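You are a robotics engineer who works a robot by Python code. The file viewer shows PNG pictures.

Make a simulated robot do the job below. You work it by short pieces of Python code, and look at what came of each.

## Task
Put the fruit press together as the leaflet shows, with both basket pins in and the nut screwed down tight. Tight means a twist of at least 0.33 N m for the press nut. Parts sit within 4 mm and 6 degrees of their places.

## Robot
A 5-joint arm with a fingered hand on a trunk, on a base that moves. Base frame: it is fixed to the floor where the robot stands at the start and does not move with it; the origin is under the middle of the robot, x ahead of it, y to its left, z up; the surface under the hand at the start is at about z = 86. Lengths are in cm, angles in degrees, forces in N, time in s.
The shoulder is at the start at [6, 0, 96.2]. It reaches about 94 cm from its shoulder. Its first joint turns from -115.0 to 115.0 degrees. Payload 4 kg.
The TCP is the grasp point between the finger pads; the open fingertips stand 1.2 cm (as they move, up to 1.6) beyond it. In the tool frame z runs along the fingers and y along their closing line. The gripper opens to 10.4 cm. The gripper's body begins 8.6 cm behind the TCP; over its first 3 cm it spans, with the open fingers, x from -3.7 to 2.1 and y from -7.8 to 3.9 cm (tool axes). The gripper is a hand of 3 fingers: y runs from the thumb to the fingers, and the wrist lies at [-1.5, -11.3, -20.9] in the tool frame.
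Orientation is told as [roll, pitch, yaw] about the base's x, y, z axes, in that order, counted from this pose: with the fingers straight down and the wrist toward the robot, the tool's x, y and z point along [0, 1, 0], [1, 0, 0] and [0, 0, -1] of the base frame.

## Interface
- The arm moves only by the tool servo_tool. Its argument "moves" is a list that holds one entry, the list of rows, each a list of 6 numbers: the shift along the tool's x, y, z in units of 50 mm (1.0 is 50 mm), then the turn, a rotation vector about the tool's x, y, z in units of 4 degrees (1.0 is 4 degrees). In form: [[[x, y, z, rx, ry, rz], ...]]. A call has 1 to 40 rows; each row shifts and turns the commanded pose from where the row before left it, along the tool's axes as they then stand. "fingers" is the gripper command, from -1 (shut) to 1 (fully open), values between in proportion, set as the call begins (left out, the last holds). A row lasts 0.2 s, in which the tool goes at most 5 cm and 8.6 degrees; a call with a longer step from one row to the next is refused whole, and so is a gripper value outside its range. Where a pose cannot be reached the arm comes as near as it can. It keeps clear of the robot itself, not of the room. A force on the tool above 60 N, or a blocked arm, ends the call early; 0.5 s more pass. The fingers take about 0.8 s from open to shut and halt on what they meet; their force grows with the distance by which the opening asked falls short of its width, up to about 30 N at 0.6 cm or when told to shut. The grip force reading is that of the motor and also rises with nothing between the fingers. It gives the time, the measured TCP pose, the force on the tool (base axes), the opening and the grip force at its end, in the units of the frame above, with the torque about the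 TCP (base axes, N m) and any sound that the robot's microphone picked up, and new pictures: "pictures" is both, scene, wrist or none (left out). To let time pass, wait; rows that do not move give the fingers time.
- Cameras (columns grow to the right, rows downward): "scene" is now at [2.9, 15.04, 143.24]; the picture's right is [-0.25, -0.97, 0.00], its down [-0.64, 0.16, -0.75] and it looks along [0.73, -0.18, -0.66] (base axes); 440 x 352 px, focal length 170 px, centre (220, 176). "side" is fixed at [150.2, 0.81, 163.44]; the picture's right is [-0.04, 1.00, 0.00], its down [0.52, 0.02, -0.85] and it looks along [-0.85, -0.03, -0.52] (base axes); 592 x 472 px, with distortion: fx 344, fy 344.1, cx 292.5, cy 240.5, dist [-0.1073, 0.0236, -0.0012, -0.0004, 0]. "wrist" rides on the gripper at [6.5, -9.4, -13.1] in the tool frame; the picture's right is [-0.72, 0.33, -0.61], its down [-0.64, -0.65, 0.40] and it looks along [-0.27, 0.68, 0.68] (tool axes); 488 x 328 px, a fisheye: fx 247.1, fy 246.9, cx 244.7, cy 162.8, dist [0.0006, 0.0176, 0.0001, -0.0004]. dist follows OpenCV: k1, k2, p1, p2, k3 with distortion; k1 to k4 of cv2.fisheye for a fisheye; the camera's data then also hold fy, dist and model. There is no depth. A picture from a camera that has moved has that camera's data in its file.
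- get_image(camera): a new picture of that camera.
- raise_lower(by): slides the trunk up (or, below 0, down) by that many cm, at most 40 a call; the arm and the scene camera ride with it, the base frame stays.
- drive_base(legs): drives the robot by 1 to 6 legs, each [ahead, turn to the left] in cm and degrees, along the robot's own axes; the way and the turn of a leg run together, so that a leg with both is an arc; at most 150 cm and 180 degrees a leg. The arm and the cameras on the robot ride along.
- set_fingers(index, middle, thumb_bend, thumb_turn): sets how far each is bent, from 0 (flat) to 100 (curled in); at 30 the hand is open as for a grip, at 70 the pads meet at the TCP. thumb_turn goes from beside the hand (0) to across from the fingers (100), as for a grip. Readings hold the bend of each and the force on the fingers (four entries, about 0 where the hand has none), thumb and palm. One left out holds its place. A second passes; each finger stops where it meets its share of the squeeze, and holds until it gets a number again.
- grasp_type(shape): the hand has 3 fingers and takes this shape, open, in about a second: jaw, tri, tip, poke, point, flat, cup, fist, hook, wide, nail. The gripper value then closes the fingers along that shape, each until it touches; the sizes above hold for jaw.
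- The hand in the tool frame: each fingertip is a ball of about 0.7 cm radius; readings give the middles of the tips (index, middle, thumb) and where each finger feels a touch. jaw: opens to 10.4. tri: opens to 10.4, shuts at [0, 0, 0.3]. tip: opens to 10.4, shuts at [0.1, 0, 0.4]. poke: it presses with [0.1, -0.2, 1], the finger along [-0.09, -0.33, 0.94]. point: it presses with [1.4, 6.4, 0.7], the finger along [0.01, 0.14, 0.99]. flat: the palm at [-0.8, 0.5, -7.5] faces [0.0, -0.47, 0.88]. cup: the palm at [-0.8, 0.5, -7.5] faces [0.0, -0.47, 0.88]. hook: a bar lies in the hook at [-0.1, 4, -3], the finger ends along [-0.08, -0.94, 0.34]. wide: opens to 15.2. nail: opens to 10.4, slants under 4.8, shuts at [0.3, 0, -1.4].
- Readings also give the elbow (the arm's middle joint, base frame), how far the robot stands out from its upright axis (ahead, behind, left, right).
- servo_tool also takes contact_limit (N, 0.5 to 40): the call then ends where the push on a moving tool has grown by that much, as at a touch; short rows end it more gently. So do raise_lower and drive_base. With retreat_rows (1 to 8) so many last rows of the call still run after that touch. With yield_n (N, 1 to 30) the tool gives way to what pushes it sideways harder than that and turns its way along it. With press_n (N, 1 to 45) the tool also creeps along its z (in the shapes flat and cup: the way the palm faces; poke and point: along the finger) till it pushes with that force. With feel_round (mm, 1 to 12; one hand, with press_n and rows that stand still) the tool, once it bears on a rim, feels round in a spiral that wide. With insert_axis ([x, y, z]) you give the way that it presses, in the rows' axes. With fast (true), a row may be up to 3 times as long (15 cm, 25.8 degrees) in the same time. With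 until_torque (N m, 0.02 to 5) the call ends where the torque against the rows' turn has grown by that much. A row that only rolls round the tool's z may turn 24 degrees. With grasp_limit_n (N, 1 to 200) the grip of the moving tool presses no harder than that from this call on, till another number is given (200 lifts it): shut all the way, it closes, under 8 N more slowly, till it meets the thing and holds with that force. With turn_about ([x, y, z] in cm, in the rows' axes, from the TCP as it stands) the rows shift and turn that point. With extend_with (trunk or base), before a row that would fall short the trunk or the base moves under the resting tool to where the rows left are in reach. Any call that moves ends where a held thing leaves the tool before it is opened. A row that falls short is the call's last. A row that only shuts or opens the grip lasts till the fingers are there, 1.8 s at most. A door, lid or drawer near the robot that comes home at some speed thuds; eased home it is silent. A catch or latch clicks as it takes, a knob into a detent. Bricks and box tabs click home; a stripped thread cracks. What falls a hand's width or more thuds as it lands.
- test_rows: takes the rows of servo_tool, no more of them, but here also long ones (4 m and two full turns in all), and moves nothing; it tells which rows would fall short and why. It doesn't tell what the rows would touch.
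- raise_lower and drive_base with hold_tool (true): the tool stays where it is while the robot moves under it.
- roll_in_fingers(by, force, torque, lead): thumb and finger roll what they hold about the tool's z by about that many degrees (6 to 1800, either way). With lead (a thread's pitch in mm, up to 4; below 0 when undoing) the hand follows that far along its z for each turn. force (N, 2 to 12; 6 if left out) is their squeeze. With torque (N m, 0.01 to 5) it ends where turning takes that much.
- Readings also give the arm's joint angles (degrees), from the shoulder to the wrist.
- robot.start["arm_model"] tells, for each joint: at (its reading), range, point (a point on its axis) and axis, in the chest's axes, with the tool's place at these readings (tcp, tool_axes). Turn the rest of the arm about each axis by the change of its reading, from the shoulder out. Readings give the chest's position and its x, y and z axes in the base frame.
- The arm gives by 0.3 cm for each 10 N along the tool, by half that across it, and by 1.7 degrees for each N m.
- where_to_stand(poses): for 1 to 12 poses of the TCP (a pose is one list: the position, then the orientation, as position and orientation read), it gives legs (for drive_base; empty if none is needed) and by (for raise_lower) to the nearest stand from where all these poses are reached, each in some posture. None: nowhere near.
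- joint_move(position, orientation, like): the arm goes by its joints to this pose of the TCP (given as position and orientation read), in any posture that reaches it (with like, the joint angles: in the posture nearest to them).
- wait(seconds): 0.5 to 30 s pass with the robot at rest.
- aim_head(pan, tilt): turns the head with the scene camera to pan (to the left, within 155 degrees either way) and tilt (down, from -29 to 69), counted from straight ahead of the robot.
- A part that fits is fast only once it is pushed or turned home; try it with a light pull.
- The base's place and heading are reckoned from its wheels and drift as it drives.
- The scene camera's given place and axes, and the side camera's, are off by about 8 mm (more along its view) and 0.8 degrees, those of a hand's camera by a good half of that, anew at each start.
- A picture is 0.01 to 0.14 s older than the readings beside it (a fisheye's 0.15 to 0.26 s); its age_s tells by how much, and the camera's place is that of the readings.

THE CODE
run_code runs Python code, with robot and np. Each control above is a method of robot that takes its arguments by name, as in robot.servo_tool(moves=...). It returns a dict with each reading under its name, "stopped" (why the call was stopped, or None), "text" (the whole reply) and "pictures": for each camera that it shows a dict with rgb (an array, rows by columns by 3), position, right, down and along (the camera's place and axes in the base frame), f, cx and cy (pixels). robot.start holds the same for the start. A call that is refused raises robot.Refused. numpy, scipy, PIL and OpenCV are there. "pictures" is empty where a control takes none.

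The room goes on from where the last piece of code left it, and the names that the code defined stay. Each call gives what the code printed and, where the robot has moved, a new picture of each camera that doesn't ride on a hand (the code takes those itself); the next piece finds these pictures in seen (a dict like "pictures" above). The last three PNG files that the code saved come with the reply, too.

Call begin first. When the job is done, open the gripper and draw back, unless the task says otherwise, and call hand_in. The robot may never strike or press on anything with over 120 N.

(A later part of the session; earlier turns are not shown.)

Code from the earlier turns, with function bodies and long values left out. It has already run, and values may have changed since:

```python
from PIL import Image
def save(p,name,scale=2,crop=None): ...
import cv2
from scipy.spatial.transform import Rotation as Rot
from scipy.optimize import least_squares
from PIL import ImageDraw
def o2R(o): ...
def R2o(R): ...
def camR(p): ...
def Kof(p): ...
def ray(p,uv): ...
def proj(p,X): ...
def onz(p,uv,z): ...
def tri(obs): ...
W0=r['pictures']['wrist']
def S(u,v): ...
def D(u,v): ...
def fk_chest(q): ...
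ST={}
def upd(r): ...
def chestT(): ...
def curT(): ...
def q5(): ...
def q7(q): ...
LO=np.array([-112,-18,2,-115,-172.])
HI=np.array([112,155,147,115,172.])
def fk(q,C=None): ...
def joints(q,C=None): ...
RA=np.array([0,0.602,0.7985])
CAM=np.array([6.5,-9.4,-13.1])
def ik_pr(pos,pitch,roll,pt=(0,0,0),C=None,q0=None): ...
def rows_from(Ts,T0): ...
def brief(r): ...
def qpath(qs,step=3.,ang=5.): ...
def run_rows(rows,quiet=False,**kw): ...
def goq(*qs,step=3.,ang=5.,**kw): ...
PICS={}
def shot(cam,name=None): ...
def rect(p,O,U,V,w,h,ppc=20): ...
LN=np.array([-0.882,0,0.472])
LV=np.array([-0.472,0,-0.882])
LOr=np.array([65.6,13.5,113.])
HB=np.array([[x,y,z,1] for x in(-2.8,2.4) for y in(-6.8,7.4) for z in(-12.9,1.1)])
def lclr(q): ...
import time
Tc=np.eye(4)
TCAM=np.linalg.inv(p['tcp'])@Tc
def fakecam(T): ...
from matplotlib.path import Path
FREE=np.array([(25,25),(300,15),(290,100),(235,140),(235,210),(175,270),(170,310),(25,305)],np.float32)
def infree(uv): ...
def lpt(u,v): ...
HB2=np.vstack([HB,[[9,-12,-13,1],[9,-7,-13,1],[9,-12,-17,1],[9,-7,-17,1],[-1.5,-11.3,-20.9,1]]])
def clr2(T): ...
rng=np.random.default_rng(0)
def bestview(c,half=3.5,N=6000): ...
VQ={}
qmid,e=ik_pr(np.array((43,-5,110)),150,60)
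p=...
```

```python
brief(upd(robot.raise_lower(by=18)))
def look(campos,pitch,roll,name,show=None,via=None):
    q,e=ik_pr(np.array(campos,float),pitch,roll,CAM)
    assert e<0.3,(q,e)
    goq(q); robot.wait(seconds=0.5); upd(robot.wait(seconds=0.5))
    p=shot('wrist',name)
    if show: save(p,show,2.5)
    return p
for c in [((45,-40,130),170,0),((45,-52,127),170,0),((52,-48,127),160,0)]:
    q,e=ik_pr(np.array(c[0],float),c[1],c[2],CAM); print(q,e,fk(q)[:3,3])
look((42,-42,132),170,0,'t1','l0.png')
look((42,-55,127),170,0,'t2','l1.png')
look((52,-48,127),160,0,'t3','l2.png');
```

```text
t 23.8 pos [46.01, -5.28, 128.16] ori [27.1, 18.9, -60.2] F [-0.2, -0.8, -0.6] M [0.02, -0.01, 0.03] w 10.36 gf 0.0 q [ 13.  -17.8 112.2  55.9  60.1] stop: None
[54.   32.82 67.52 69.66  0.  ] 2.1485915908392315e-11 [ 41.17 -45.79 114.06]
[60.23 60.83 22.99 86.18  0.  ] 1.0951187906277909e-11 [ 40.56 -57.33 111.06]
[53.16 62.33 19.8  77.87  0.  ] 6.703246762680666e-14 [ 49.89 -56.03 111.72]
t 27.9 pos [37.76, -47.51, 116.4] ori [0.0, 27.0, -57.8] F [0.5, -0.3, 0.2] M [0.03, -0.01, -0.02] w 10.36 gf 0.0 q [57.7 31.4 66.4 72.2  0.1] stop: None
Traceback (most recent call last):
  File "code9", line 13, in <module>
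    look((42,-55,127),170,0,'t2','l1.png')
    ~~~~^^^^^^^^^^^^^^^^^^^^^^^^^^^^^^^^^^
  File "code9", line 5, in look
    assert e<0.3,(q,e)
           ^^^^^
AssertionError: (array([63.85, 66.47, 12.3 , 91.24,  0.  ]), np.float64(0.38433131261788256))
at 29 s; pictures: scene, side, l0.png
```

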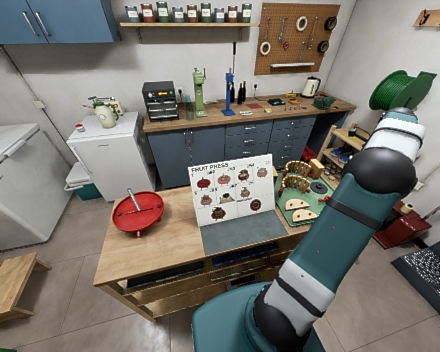

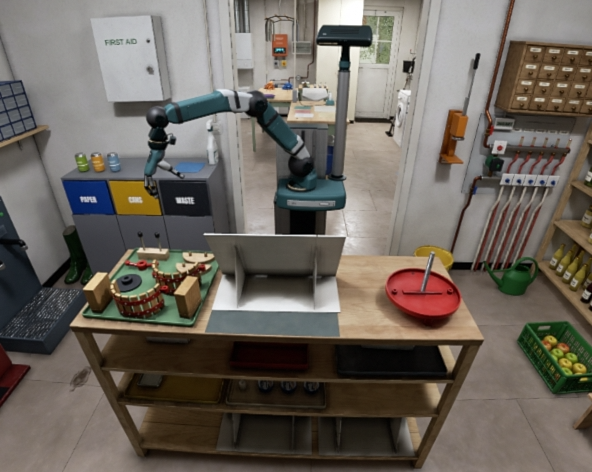

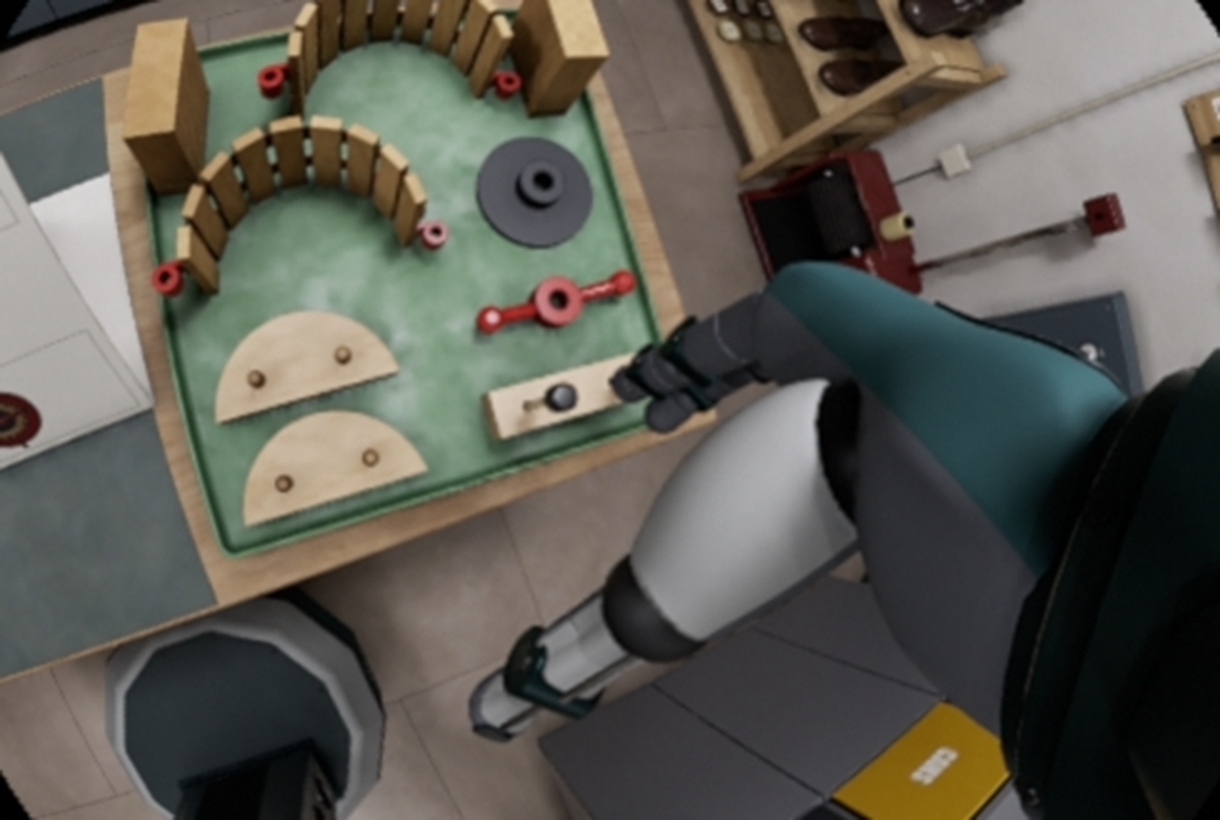

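```python
print(ST['stands out'],ST['robot x, y, heading'],ST['chest position'])
gx=np.linspace(0,1,4)
HP=[[x,y,z] for x in(-3.7,2.4) for y in np.linspace(-7.8,7.4,5) for z in np.linspace(-12.9,1.2,5)]
HP+=[[x,y,z] for x in(4,9.5) for y in(-12.5,-6.5) for z in(-17,-11)]
HP+=[list(np.array([-1.5,-11.3,-20.9])+RA*t+d) for t in(0,5,10) for d in(np.array([4.5,0,0]),np.array([-4.5,0,0]),np.array([0,3.6,-2.7]),np.array([0,-3.6,2.7]))]
HP=np.c_[np.array(HP),np.ones(len(HP))]
def boxd(P,lo,hi): return np.linalg.norm(np.maximum(np.maximum(np.array(lo)-P,P-np.array(hi)),0),axis=1)
def worldclr(P):
    d=[boxd(P,(34,-73,0),(79,56,86)),boxd(P,(36,-71,86),(78,-29,99.5)),boxd(P,(49,27,86),(76.5,54.5,93.5)),boxd(P,(61.7,39.6,86),(63.7,41.6,107.2))]
    L=np.c_[(P-LOr)@LN,P[:,1],(P-LOr)@LV]
    d.append(boxd(L,(-6,-28.8,0),(0,14,31)))
    d.append(boxd(P,(62,-24,86),(70,9,106)))
    return np.min(d)
def clrT(T): return worldclr((T@HP.T).T[:,:3])
def safego(*qs,minc=2.5,**kw):
    Ts=qpath(qs); m=min(clrT(T) for T in Ts)
    assert m>=minc,('clearance',m)
    return goq(*qs,**kw)
def aimq(target,dist,pitch,roll,uv=(140,150),q0=None):
    """pose in which target is seen at pixel uv from dist"""
    d=ray(fakecam(np.eye(4)),uv); pt=TCAM[:3,3]+d*dist
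    return ik_pr(np.array(target,float),pitch,roll,pt,q0=q0)
def view(target,dist,pitch,roll,name,show=None,uv=(140,150),minc=2.5):
    q,e=aimq(target,dist,pitch,roll,uv); assert e<0.5,(q,e)
    safego(q,minc=minc,quiet=True); upd(robot.wait(seconds=0.5)); p=shot('wrist',name)
    if show: save(p,show,2.5)
    return p
plan=[((48,-45,88),36,175,-50),((48,-45,88),36,170,-110),((48,-45,88),36,165,-165),((48,-45,88),36,180,60),((48,-45,88),36,175,120),((50,-48,88),38,150,165),((62,-50,88),40,145,0),((62,-50,88),40,150,60),((45,-55,88),36,160,0),((45,-40,88),34,195,0)]
for c in plan:
    q,e=aimq(*c); print(c,q,round(e,2),round(clrT(fk(q)),1),fk(q)[:3,3])
```

```text
[43.6, 28.6, 32.6, 55.8] [-0.03, 0.18, 0.2] [0.03, -0.0, 114.05]
((48, -45, 88), 36, 175, -50) [ 49.06  69.34  12.3   93.37 -50.  ] 2.79 2.9 [ 48.14 -51.19 107.63]
((48, -45, 88), 36, 170, -110) [  37.76   43.04   60.08   66.88 -110.  ] 0.0 3.1 [ 55.2  -42.93 108.68]
((48, -45, 88), 36, 165, -165) [  35.42   18.17  105.13   41.7  -165.  ] 0.0 0.6 [ 49.34 -33.71 106.83]
((48, -45, 88), 36, 180, 60) [57.42 29.83 83.3  66.87 60.  ] 0.0 2.7 [ 38.17 -43.24 107.6 ]
((48, -45, 88), 36, 175, 120) [ 47.08  16.15 106.09  52.76 120.  ] 0.0 1.3 [ 41.84 -35.15 106.67]
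((50, -48, 88), 38, 150, 165) [ 39.47   7.58 132.51   9.91 165.  ] 0.0 0.0 [ 43.39 -31.48 103.91]
((62, -50, 88), 40, 145, 0) [50.5  27.82 87.53 29.66  0.  ] 0.0 8.3 [ 47.52 -47.97 109.22]
((62, -50, 88), 40, 150, 60) [ 50.69  19.7  108.82  21.48  60.  ] 0.0 0.5 [ 44.7  -41.24 104.97]
((45, -55, 88), 36, 160, 0) [64.11 36.47 73.11 50.42  0.  ] 0.0 4.6 [ 34.71 -55.64 107.43]
((45, -40, 88), 34, 195, 0) [ 57.53  74.12  12.3  108.58   0.  ] 2.67 0.0 [ 39.15 -49.25 103.86]
at 29 s; pictures: none, as the robot has not moved
```

```python
plan=[((62,-50,88),40,145,0),((45,-55,88),37,160,0),((48,-45,88),38,167,-50),((48,-45,88),38,170,-110),((48,-45,88),42,165,-160),((48,-45,88),40,180,60),((48,-45,88),42,175,120),((50,-50,88),44,155,160),((62,-50,88),45,150,60)]
for i,c in enumerate(plan):
    try:
        view(*c,name=f'tr{i}'); print(i,'ok',q5(),ST['stopped'])
    except AssertionError as e: print(i,e)
def montage(names,fn,cols=3,sc=1):
    ims=[np.asarray(PICS[n]['rgb']).astype(np.uint8) for n in names if n in PICS]
    while len(ims)%cols: ims.append(ims[0]*0)
    M=np.vstack([np.hstack(ims[i:i+cols]) for i in range(0,len(ims),cols)])
    Image.fromarray(M).resize((int(M.shape[1]*sc),int(M.shape[0]*sc)),Image.LANCZOS).save(fn)
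montage([f'tr{i}' for i in range(9)],'m.png')
```

```text
0 ok [50.5 27.7 87.6 29.8 -0.1] None
1 ok [64.2 35.5 73.1 51.4 -0.2] None
2 ok [ 49.   50.4  42.5  74.3 -49.8] None
3 ok [  37.6   41.6   59.2   69.  -110. ] None
4 ok [  34.6   12.8  102.3   49.7 -160.2] None
5 ok [57.9 27.5 80.2 72.4 60.1] None
6 ok [ 47.3  10.5 103.7  60.8 120. ] None
7 ok [ 41.3   0.5 126.1  28.4 160. ] None
8 ok [ 51.2  12.2 111.8  26.3  60. ] None
at 65 s; pictures: scene, side, m.png
```

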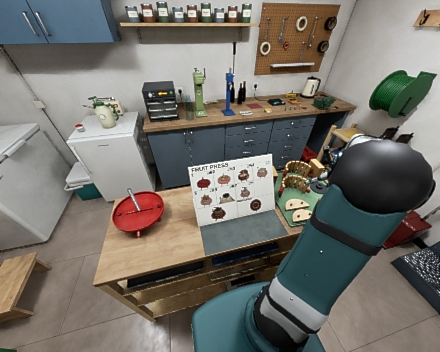

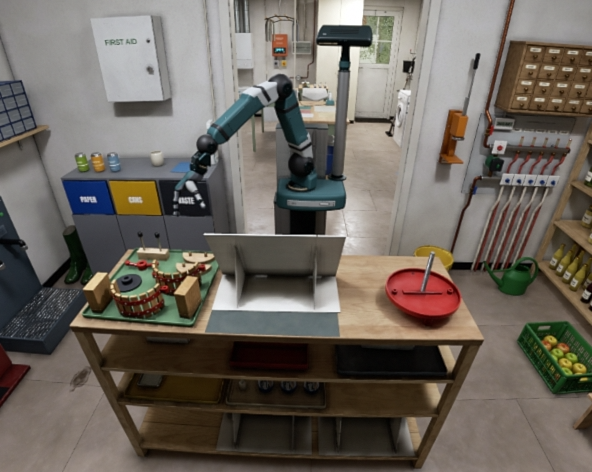

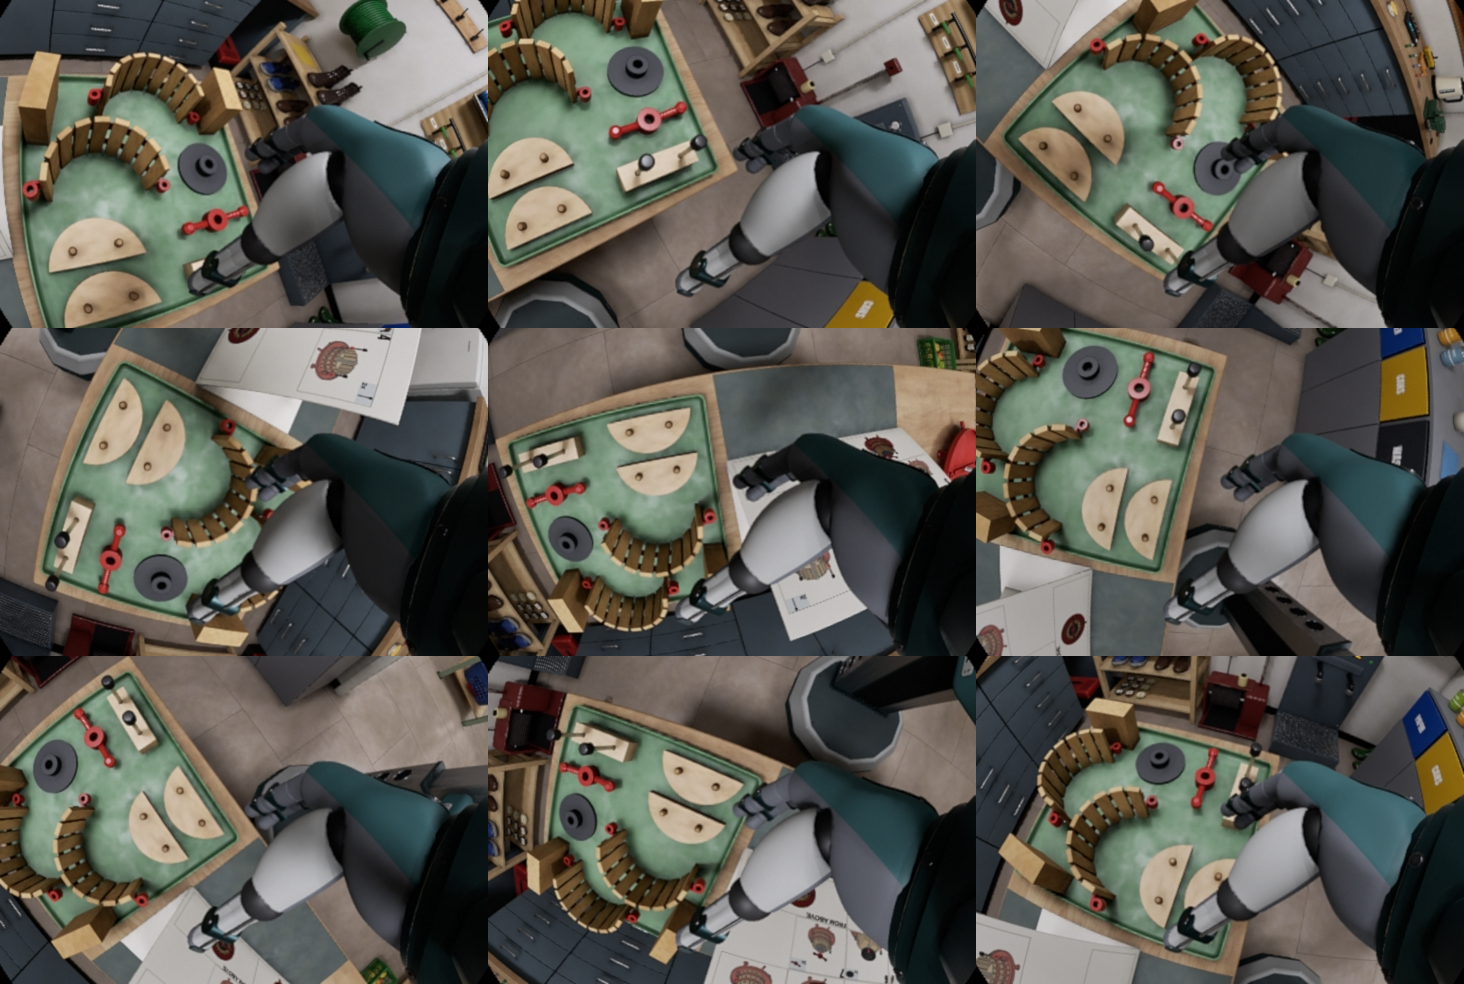

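```python
qa,e=ik_pr(np.array((42,-20,118)),150,0); qb,e=ik_pr(np.array((42,20,118)),150,0)
safego(qa,qb)
plan=[((62.7,40.6,93),33,140,0),((62.7,40.6,93),36,160,0),((62.7,40.6,93),36,155,-70),((62.7,40.6,93),38,165,-140),((62.7,40.6,93),38,165,70),((62.7,40.6,93),40,170,150),((62.7,40.6,95),32,120,0),((62.7,40.6,95),32,110,40)]
for i,c in enumerate(plan):
    try:
        view(*c,name=f'pr{i}'); print(i,'ok',q5(),ST['stopped'])
    except AssertionError as e: print(i,e)
montage([f'pr{i}' for i in range(9)],'m.png')
```

```text
t 71.6 pos [41.89, 20.11, 117.94] ori [0.0, 6.8, 27.0] F [-0.4, 0.2, -0.1] M [0.01, -0.04, 0.02] w 10.37 gf 0.1 q [-27.1 -10.3 119.7  40.5   0.1] stop: None
0 ok [-26.6  21.8 101.4  16.8  -0.4] None
1 ok [-26.4  39.8  59.6  60.5   0. ] None
2 ok [-37.6  47.1  44.2  63.8 -69.7] None
3 ok [ -46.2   36.6   62.3   66.1 -140. ] None
4 ok [-27.2  20.   93.   51.8  70. ] None
5 ok [-40.8  19.7  88.1  62.4 149.8] None
6 ok [-26.9  16.6 125.4 -21.9  -0.1] None
7 ('clearance', np.float64(2.346960484991443))
at 106 s; pictures: scene, side, m.png
```

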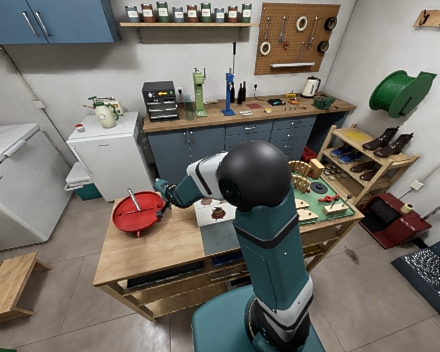

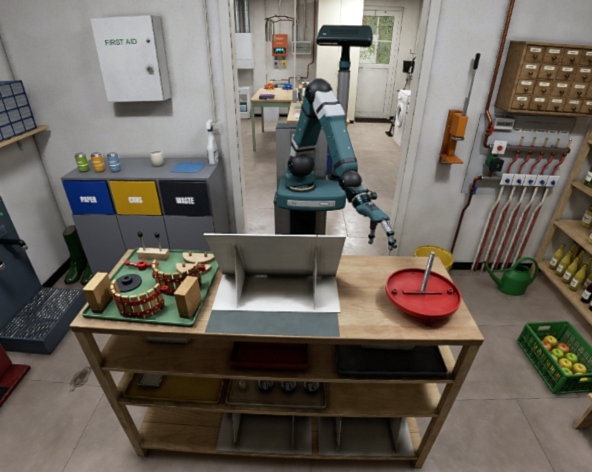

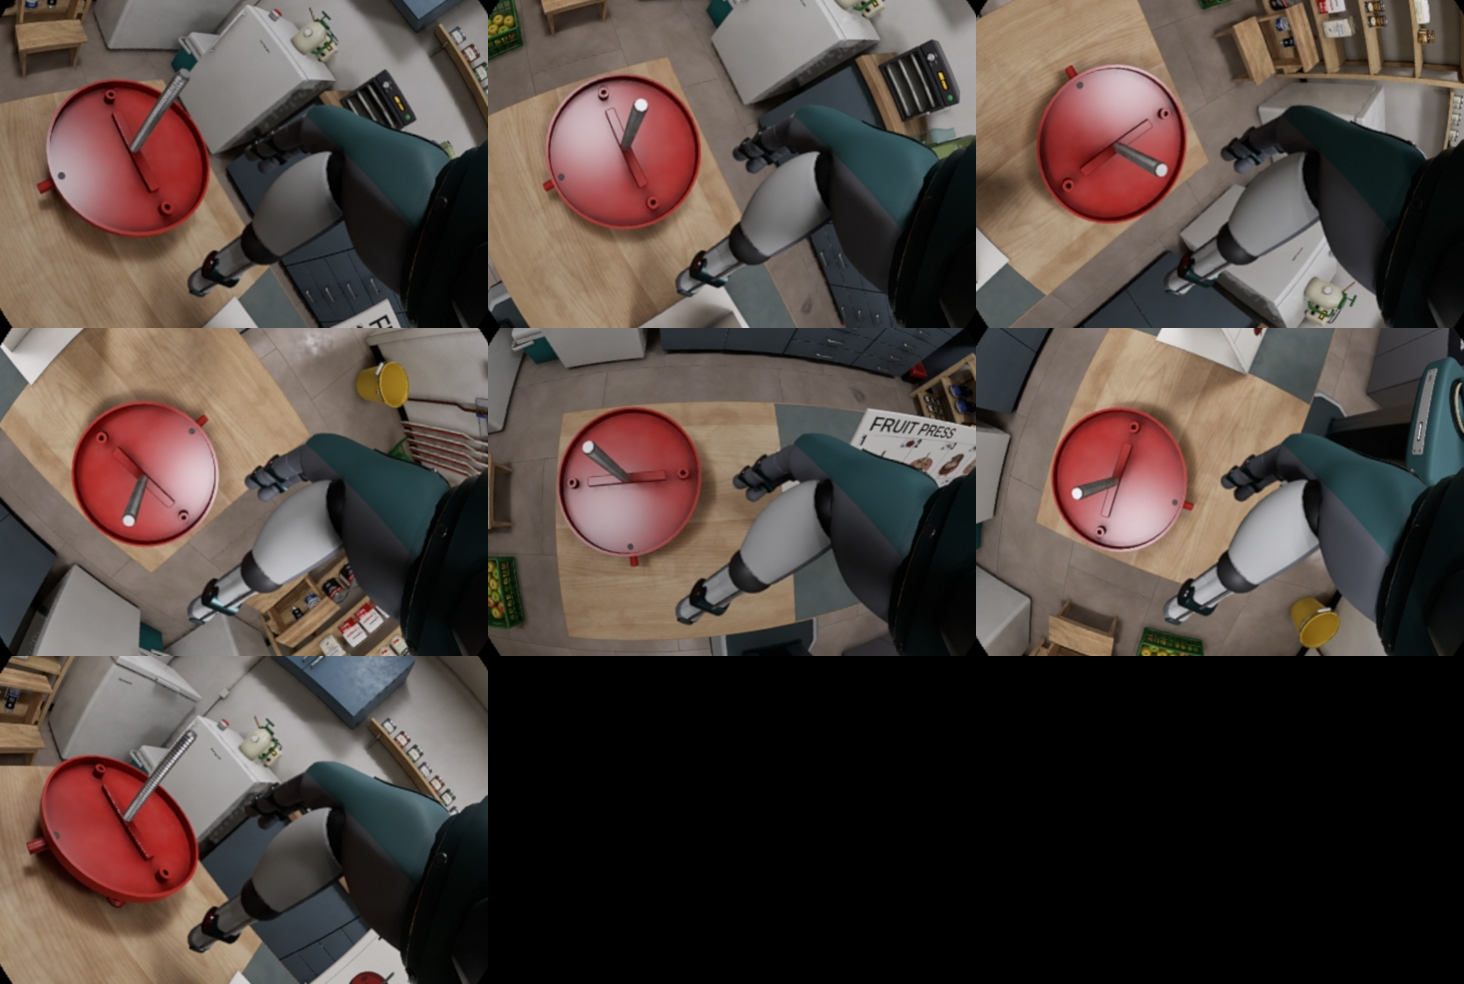

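```python
HM=np.full((328,488),255,np.uint8)
cv2.fillPoly(HM,[np.array([(238,150),(268,120),(296,110),(315,98),(350,104),(450,148),(488,132),(488,328),(395,328),(395,296),(340,230),(282,270),(250,278),(240,294),(200,304),(182,290),(184,268),(204,244),(236,222),(256,184),(240,172)])],0)
yy,xx=np.mgrid[:328,:488]; HM[np.hypot(xx-244,yy-164)>268]=0
sift=cv2.SIFT_create(contrastThreshold=0.015)
def feats(p):
    if 'kp' not in p:
        g=cv2.cvtColor(np.asarray(p['rgb']).astype(np.uint8),cv2.COLOR_RGB2GRAY)
        g=cv2.resize(g,None,fx=2,fy=2,interpolation=cv2.INTER_CUBIC)
        k,d=sift.detectAndCompute(g,cv2.resize(HM,None,fx=2,fy=2,interpolation=cv2.INTER_NEAREST))
        p['kp']=(np.array([a.pt for a in k])-0.25+0.5)/2-0.5; p['des']=d
    return p['kp'],p['des']
def camT(p):
    T=np.eye(4); T[:3,:3]=camR(p); T[:3,3]=p['position']; return T
def dT(x):
    T=np.eye(4); T[:3,:3]=Rot.from_rotvec(np.radians(x[3:6])).as_matrix(); T[:3,3]=x[:3]; return T
IDC=dict(position=np.zeros(3),right=[1,0,0],down=[0,1,0],along=[0,0,1],**{k:W0[k] for k in('f','fy','cx','cy','dist','model')})
def epi(Ta,Tb,ra,rb):
    A=ra@Ta[:3,:3].T; B=rb@Tb[:3,:3].T; t=Tb[:3,3]-Ta[:3,3]; t=t/np.linalg.norm(t)
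    na=np.cross(t,A); nb=np.cross(t,B)
    return 247*np.sum(na*B,1)/np.sqrt(np.sum(na**2,1)+np.sum(nb**2,1)+1e-9)
names=[n for n in PICS if PICS[n].get('model')=='fisheye']
bf=cv2.BFMatcher(); pairs=[]
for i,a in enumerate(names):
    for j,b in enumerate(names):
        if j<=i: continue
        ka,da=feats(PICS[a]); kb,db=feats(PICS[b])
        m=[x[0] for x in bf.knnMatch(da,db,k=2) if x[0].distance<0.75*x[1].distance]
        if len(m)<6: continue
        ua=ka[[x.queryIdx for x in m]]; ub=kb[[x.trainIdx for x in m]]
        ra=ray(IDC,ua); rb=ray(IDC,ub); e=epi(camT(PICS[a]),camT(PICS[b]),ra,rb); ok=abs(e)<7
        if ok.sum()>=6: pairs.append((i,j,ua[ok],ub[ok],ra[ok],rb[ok]))
print(len(names),len(pairs),sum(len(p[2]) for p in pairs))
CT=[camT(PICS[n]) for n in names]
def res(x,per):
    X=dT(x[:6]); Ts=[CT[i]@X@(dT(x[6+6*i:12+6*i]) if per else np.eye(4)) for i in range(len(names))]
    r=np.concatenate([epi(Ts[i],Ts[j],ra,rb) for i,j,_,_,ra,rb in pairs])/0.5
    r=np.sign(r)*np.sqrt(np.log1p(r**2))
    if per: r=np.r_[r,(x[6:].reshape(-1,6)/np.array([.06]*3+[.1]*3)).ravel()]
    return r
print('before',np.median(abs(np.concatenate([epi(CT[i],CT[j],ra,rb) for i,j,_,_,ra,rb in pairs]))))
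o=least_squares(res,np.zeros(6),args=(False,)); print(o.x); X=dT(o.x)
print('after',np.median(abs(np.concatenate([epi(CT[i]@X,CT[j]@X,ra,rb) for i,j,_,_,ra,rb in pairs]))))
o2=least_squares(res,np.r_[o.x,np.zeros(6*len(names))],args=(True,),max_nfev=25); print(o2.x[:6],np.sqrt(np.diag(np.linalg.inv(o2.jac.T@o2.jac)))[:6]); print(o2.x[6:].reshape(-1,6).std(0))
Ts=[CT[i]@dT(o2.x[:6])@dT(o2.x[6+6*i:12+6*i]) for i in range(len(names))]
print('after2',np.median(abs(np.concatenate([epi(Ts[i],Ts[j],ra,rb) for i,j,_,_,ra,rb in pairs]))))
```

```text
23 151 10074
before 0.800392115507649
[ 0.24  0.13 -0.51 -0.07  0.1   0.11]
after 0.5797969223279172
[ 0.28  0.06 -0.4  -0.14  0.04  0.07] [0.03 0.01 0.05 0.03 0.02 0.04]
[0.09 0.07 0.07 0.11 0.08 0.18]
after2 0.2071029031140468
at 106 s; pictures: none, as the robot has not moved
```

```python
XC=dT(o2.x[:6])
def setT(p,T): p['position']=T[:3,3].copy(); p['right']=T[:3,0].copy(); p['down']=T[:3,1].copy(); p['along']=T[:3,2].copy()
for n,T in zip(names,Ts): PICS[n]['rawT']=camT(PICS[n]); setT(PICS[n],T)
TCAM=np.mean([np.linalg.inv(PICS[n]['tcp'])@PICS[n]['rawT'] for n in names],0); u,_,vt=np.linalg.svd(TCAM[:3,:3]); TCAM[:3,:3]=u@vt
print(TCAM); TCAM=TCAM@XC; print(TCAM)
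def shot(cam='wrist',name=None):
    p=dict(robot.get_image(camera=cam)['pictures'][cam]); p['tcp']=curT(); p['state']=dict(ST)
    p['rawT']=camT(p)
    if cam=='wrist': setT(p,p['rawT']@XC)
    if name: PICS[name]=p
    return p
def crop(p,c,half,sc=6,curves=None,grid=False,gamma=1.):
    """c: 3D point or pixel; returns PIL"""
    uv=proj(p,c) if len(c)==3 else np.array(c,float)
    hx,hy=(half,half) if np.isscalar(half) else half
    x0,y0=int(round(uv[0]-hx)),int(round(uv[1]-hy))
    a=np.asarray(p['rgb']).astype(np.uint8)
    if gamma!=1: a=(255*(a/255.)**gamma).astype(np.uint8)
    im=Image.fromarray(a).crop((x0,y0,x0+2*hx,y0+2*hy)).resize((int(2*hx*sc),int(2*hy*sc)),Image.BICUBIC)
    d=ImageDraw.Draw(im)
    if grid:
        for x in range(-(-x0//10)*10,x0+2*hx,10): d.line([((x-x0+.5)*sc,0),((x-x0+.5)*sc,6)],fill=(255,255,0)); d.text(((x-x0+.5)*sc+2,6),str(x),fill=(255,255,0))
        for y in range(-(-y0//10)*10,y0+2*hy,10): d.line([(0,(y-y0+.5)*sc),(6,(y-y0+.5)*sc)],fill=(255,255,0)); d.text((8,(y-y0+.5)*sc-4),str(y),fill=(255,255,0))
    for k,cv in enumerate(curves or []):
        P=(proj(p,np.array(cv).reshape(-1,3))-[x0,y0]+.5)*sc
        if len(P)==1: x,y=P[0]; d.line([(x-4,y),(x+4,y)],fill=(0,255,255)); d.line([(x,y-4),(x,y+4)],fill=(0,255,255))
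        else: d.line([tuple(a) for a in P],fill=(0,255,255),width=1)
    return im
def sheet(ims,fn,cols=3):
    w=max(i.width for i in ims);h=max(i.height for i in ims); rows=-(-len(ims)//cols)
    M=Image.new('RGB',(w*min(cols,len(ims)),h*rows))
    for k,i in enumerate(ims): M.paste(i,((k%cols)*w,(k//cols)*h))
    M.save(fn)
sheet([crop(PICS[n],(62.7,40.6,95),95,4,grid=True) for n in('pr0','pr6','pr1','pr4')],'m.png',2)
```

```text
[[ -0.72  -0.64  -0.27   6.48]
 [  0.33  -0.65   0.68  -9.39]
 [ -0.61   0.4    0.68 -13.14]
 [  0.     0.     0.     1.  ]]
[[ -0.72  -0.64  -0.27   6.35]
 [  0.33  -0.66   0.68  -9.61]
 [ -0.61   0.4    0.68 -13.56]
 [  0.     0.     0.     1.  ]]
at 106 s; pictures: m.png
```

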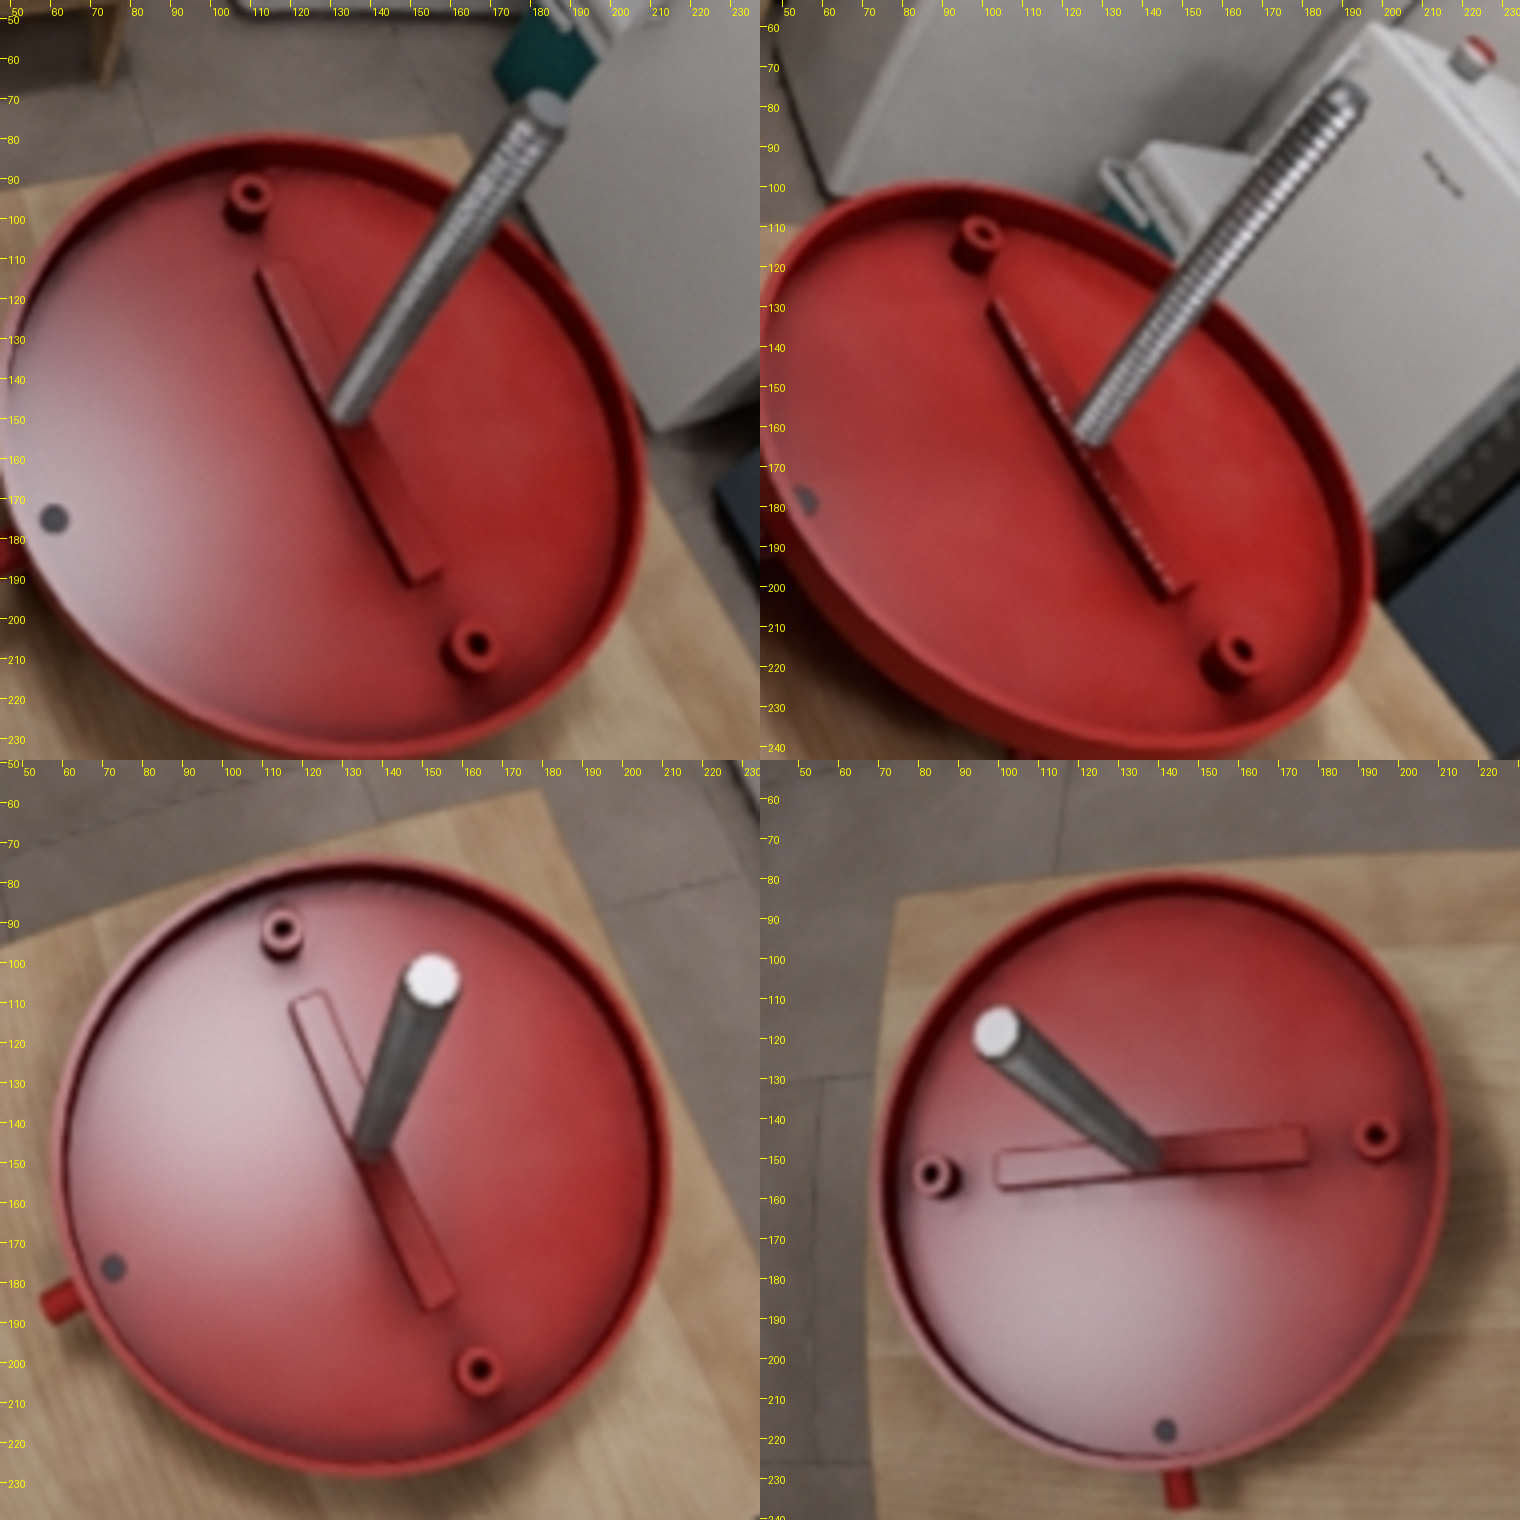

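```python
from scipy.ndimage import map_coordinates, gaussian_filter
def circ(c,r,n=40,a0=0,a1=360):
    a=np.radians(np.linspace(a0,a1,n)); return np.array(c,float)+np.c_[r*np.cos(a),r*np.sin(a),0*a]
def seg(a,b,n=10): return np.linspace(np.array(a,float),np.array(b,float),n)
def Rz(a): return Rot.from_euler('z',a,degrees=True).as_matrix()
def silh(p,c,r,z0,z1,n=10,ax=None):
    v=np.array(p['position'][:2])-c[:2]; d=np.linalg.norm(v); a=np.arctan2(v[1],v[0]); b=np.arccos(min(1,r/d))
    return [seg([c[0]+r*np.cos(a+s*b),c[1]+r*np.sin(a+s*b),z0],[c[0]+r*np.cos(a+s*b),c[1]+r*np.sin(a+s*b),z1],n) for s in(1,-1)]
def fimg(p):
    if 'fi' not in p: p['fi']=np.sqrt(np.asarray(p['rgb']).astype(np.float32)/255.)*255
    return p['fi']
def edgefit(fn,x0,pics,radii=(4,3,2,1.5,1.5),prior=None,thr=5,usemask=True,verbose=True,percam=False):
    x0=np.array(x0,float); x=x0.copy(); n=len(x); 
    if percam: x=np.r_[x,np.zeros(6*len(pics))]
    def cam(x,k):
        if not percam: return pics[k]
        q={a:pics[k][a] for a in('f','fy','cx','cy','dist','model') if a in pics[k]}; setT(q,camT(pics[k])@dT(x[n+6*k:n+6*k+6])); return q
    for rad in radii:
        obs=[]
        for k,p in enumerate(pics):
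            cs=fn(x[:n],p); c_=cam(x,k); U=[proj(c_,c) for c in cs]
            Tn=np.vstack([np.gradient(u,axis=0) for u in U]); U=np.vstack(U)
            Nn=np.c_[-Tn[:,1],Tn[:,0]]; Nn/=np.linalg.norm(Nn,axis=1)[:,None]+1e-9
            t=np.arange(-rad-.75,rad+.76,.25); S_=U[:,None]+t[None,:,None]*Nn[:,None]
            im=fimg(p); V=np.stack([map_coordinates(im[...,c],[S_[...,1],S_[...,0]],order=3,mode='nearest') for c in range(3)],-1)
            G=np.linalg.norm(V[:,4:]-V[:,:-4],axis=-1); tt=t[2:-2]
            pk=(G[:,1:-1]>=G[:,:-2])&(G[:,1:-1]>G[:,2:]); sc_=np.where(pk,G[:,1:-1]*np.exp(-.5*(tt[1:-1]/rad)**2),0)
            b=sc_.argmax(1)+1; ii=np.arange(len(U)); g0,g1,g2=G[ii,b-1],G[ii,b],G[ii,b+1]
            off=tt[b]+.25*.5*(g0-g2)/np.minimum(g0-2*g1+g2,-1e-6)
            h,w=im.shape[:2]; ok=(sc_.max(1)>thr)&(U[:,0]>3)&(U[:,0]<w-4)&(U[:,1]>3)&(U[:,1]<h-4)
            if usemask and p.get('model')=='fisheye':
                mk=p.get('mask',HM); ok&=mk[np.clip(U[:,1],0,h-1).astype(int),np.clip(U[:,0],0,w-1).astype(int)]>0
            if 'vis' in p: ok&=p['vis'](np.vstack(cs))
            obs.append((ok,(U+off[:,None]*Nn)[ok],Nn[ok],np.minimum(1,g1[ok]/25)))
        def rr(x):
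            r=np.concatenate([np.sum((proj(cam(x,k),np.vstack(fn(x[:n],p))[ok])-E)*N,1)*w if ok.any() else np.zeros(0) for k,(p,(ok,E,N,w)) in enumerate(zip(pics,obs))])/0.5
            r=np.sign(r)*np.sqrt(np.log1p(r**2))
            if prior is not None: r=np.r_[r,(x[:n]-x0)/np.array(prior)]
            if percam: r=np.r_[r,(x[n:].reshape(-1,6)/np.array([.05]*3+[.08]*3)).ravel()]
            return r
        o=least_squares(rr,x,max_nfev=12); x=o.x
    if verbose:
        sd=np.sqrt(np.diag(np.linalg.pinv(o.jac.T@o.jac)))[:n]
        print('fit',x[:n],'sd',sd,'n',[int(a[0].sum()) for a in obs],'med',round(float(np.median(abs(o.fun)))*.5,2))
    if percam=='apply':
        for k,p in enumerate(pics): setT(p,camT(cam(x,k)))
    return x[:n]
P=PICS
print('top',tri([(P['pr0'],(184,72)),(P['pr1'],(152.5,104)),(P['pr4'],(98.5,118))]))
print('sockL',tri([(P['pr0'],(110.5,93.5)),(P['pr1'],(115,91.5)),(P['pr4'],(82.3,153.5)),(P['pr6'],(100,112))]))
print('sockR',tri([(P['pr0'],(167,206.5)),(P['pr1'],(164.5,201.5)),(P['pr4'],(193.5,144)),(P['pr6'],(165,216))]))
print('drain',tri([(P['pr0'],(61,175)),(P['pr1'],(72.7,176.3)),(P['pr4'],(141,217.7))]))
print('rib',tri([(P['pr0'],(151,190.5)),(P['pr1'],(152.5,186.5)),(P['pr4'],(176.5,150.5))]),tri([(P['pr1'],(125,106.5)),(P['pr4'],(98.5,148.5))]))
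```

```text
top (array([ 62.92,  41.46, 106.76]), [0.2, 0.5, 0.5])
sockL (array([62.8 , 50.95, 91.88]), [0.5, 0.7, 0.5, 0.4])
sockR (array([63.2 , 32.16, 91.86]), [0.6, 0.3, 0.6, 0.4])
drain (array([52.23, 41.23, 90.82]), [0.3, 0.4, 0.6])
rib (array([62.48, 34.96, 91.49]), [0.2, 0.6, 0.5]) (array([63.  , 47.14, 93.79]), [0.0, 0.0])
at 106 s; pictures: none, as the robot has not moved
```

```python
def m_press(x,p):
    cx,cy,yaw,zr,Ro,Ri,zs,ds,rso,rsi,zt,rsp,zf,dd,zb,lb,wb=x
    R=Rz(yaw); c=np.array([cx,cy,0]); L=lambda *a:c+R@np.array(a,float)
    out=[circ(L(0,0,zr),Ri,72)]
    v=np.degrees(np.arctan2(p['position'][1]-cy,p['position'][0]-cx))
    out.append(circ(L(0,0,zr),Ro,40,v+80,v+280))
    for s_ in(1,-1): out+=[circ(L(0,s_*ds,zs),rsi,12),circ(L(0,s_*ds,zs),rso,16)]
    out+=[circ(L(0,0,zt),rsp,16)]+silh(p,c,rsp,93,105,12)+[circ(L(-dd,0,zf),.55,12)]
    out+=[seg(L(s_*wb,t*1.5,zb),L(s_*wb,t*(lb-.3),zb),8) for s_ in(1,-1) for t in(1,-1)]+[seg(L(-wb*.7,t*lb,zb),L(wb*.7,t*lb,zb),4) for t in(1,-1)]
    return out
prs=[PICS[f'pr{i}'] for i in range(7)]
xp=edgefit(m_press,[62.98,41.5,1.2,92.4,12.2,11.8,91.87,9.4,.9,.45,106.76,.6,90.8,10.75,91.4,6.5,.65],prs,radii=(2,1.5,1.5,1),prior=[1]*17)
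sheet([crop(PICS[n],(62.7,40.6,95),95,4,curves=m_press(xp,PICS[n])) for n in('pr0','pr6','pr1','pr3')],'m.png',2)
sheet([crop(PICS[n],(58,-50,90),(130,150),3,grid=True) for n in('tr0','tr2')],'m2.png',2)
```

```text
fit [ 62.89  41.41   1.2   92.1   12.12  11.64  92.04   9.33   0.87   0.28 106.51   0.75  90.59  10.74  91.34   6.43   0.62] sd [0.01 0.01 0.04 0.02 0.01 0.01 0.02 0.01 0.01 0.01 0.02 0.   0.05 0.02 0.03 0.02 0.01] n [210, 239, 233, 236, 236, 239, 199] med 0.19
at 106 s; pictures: m.png, m2.png
```

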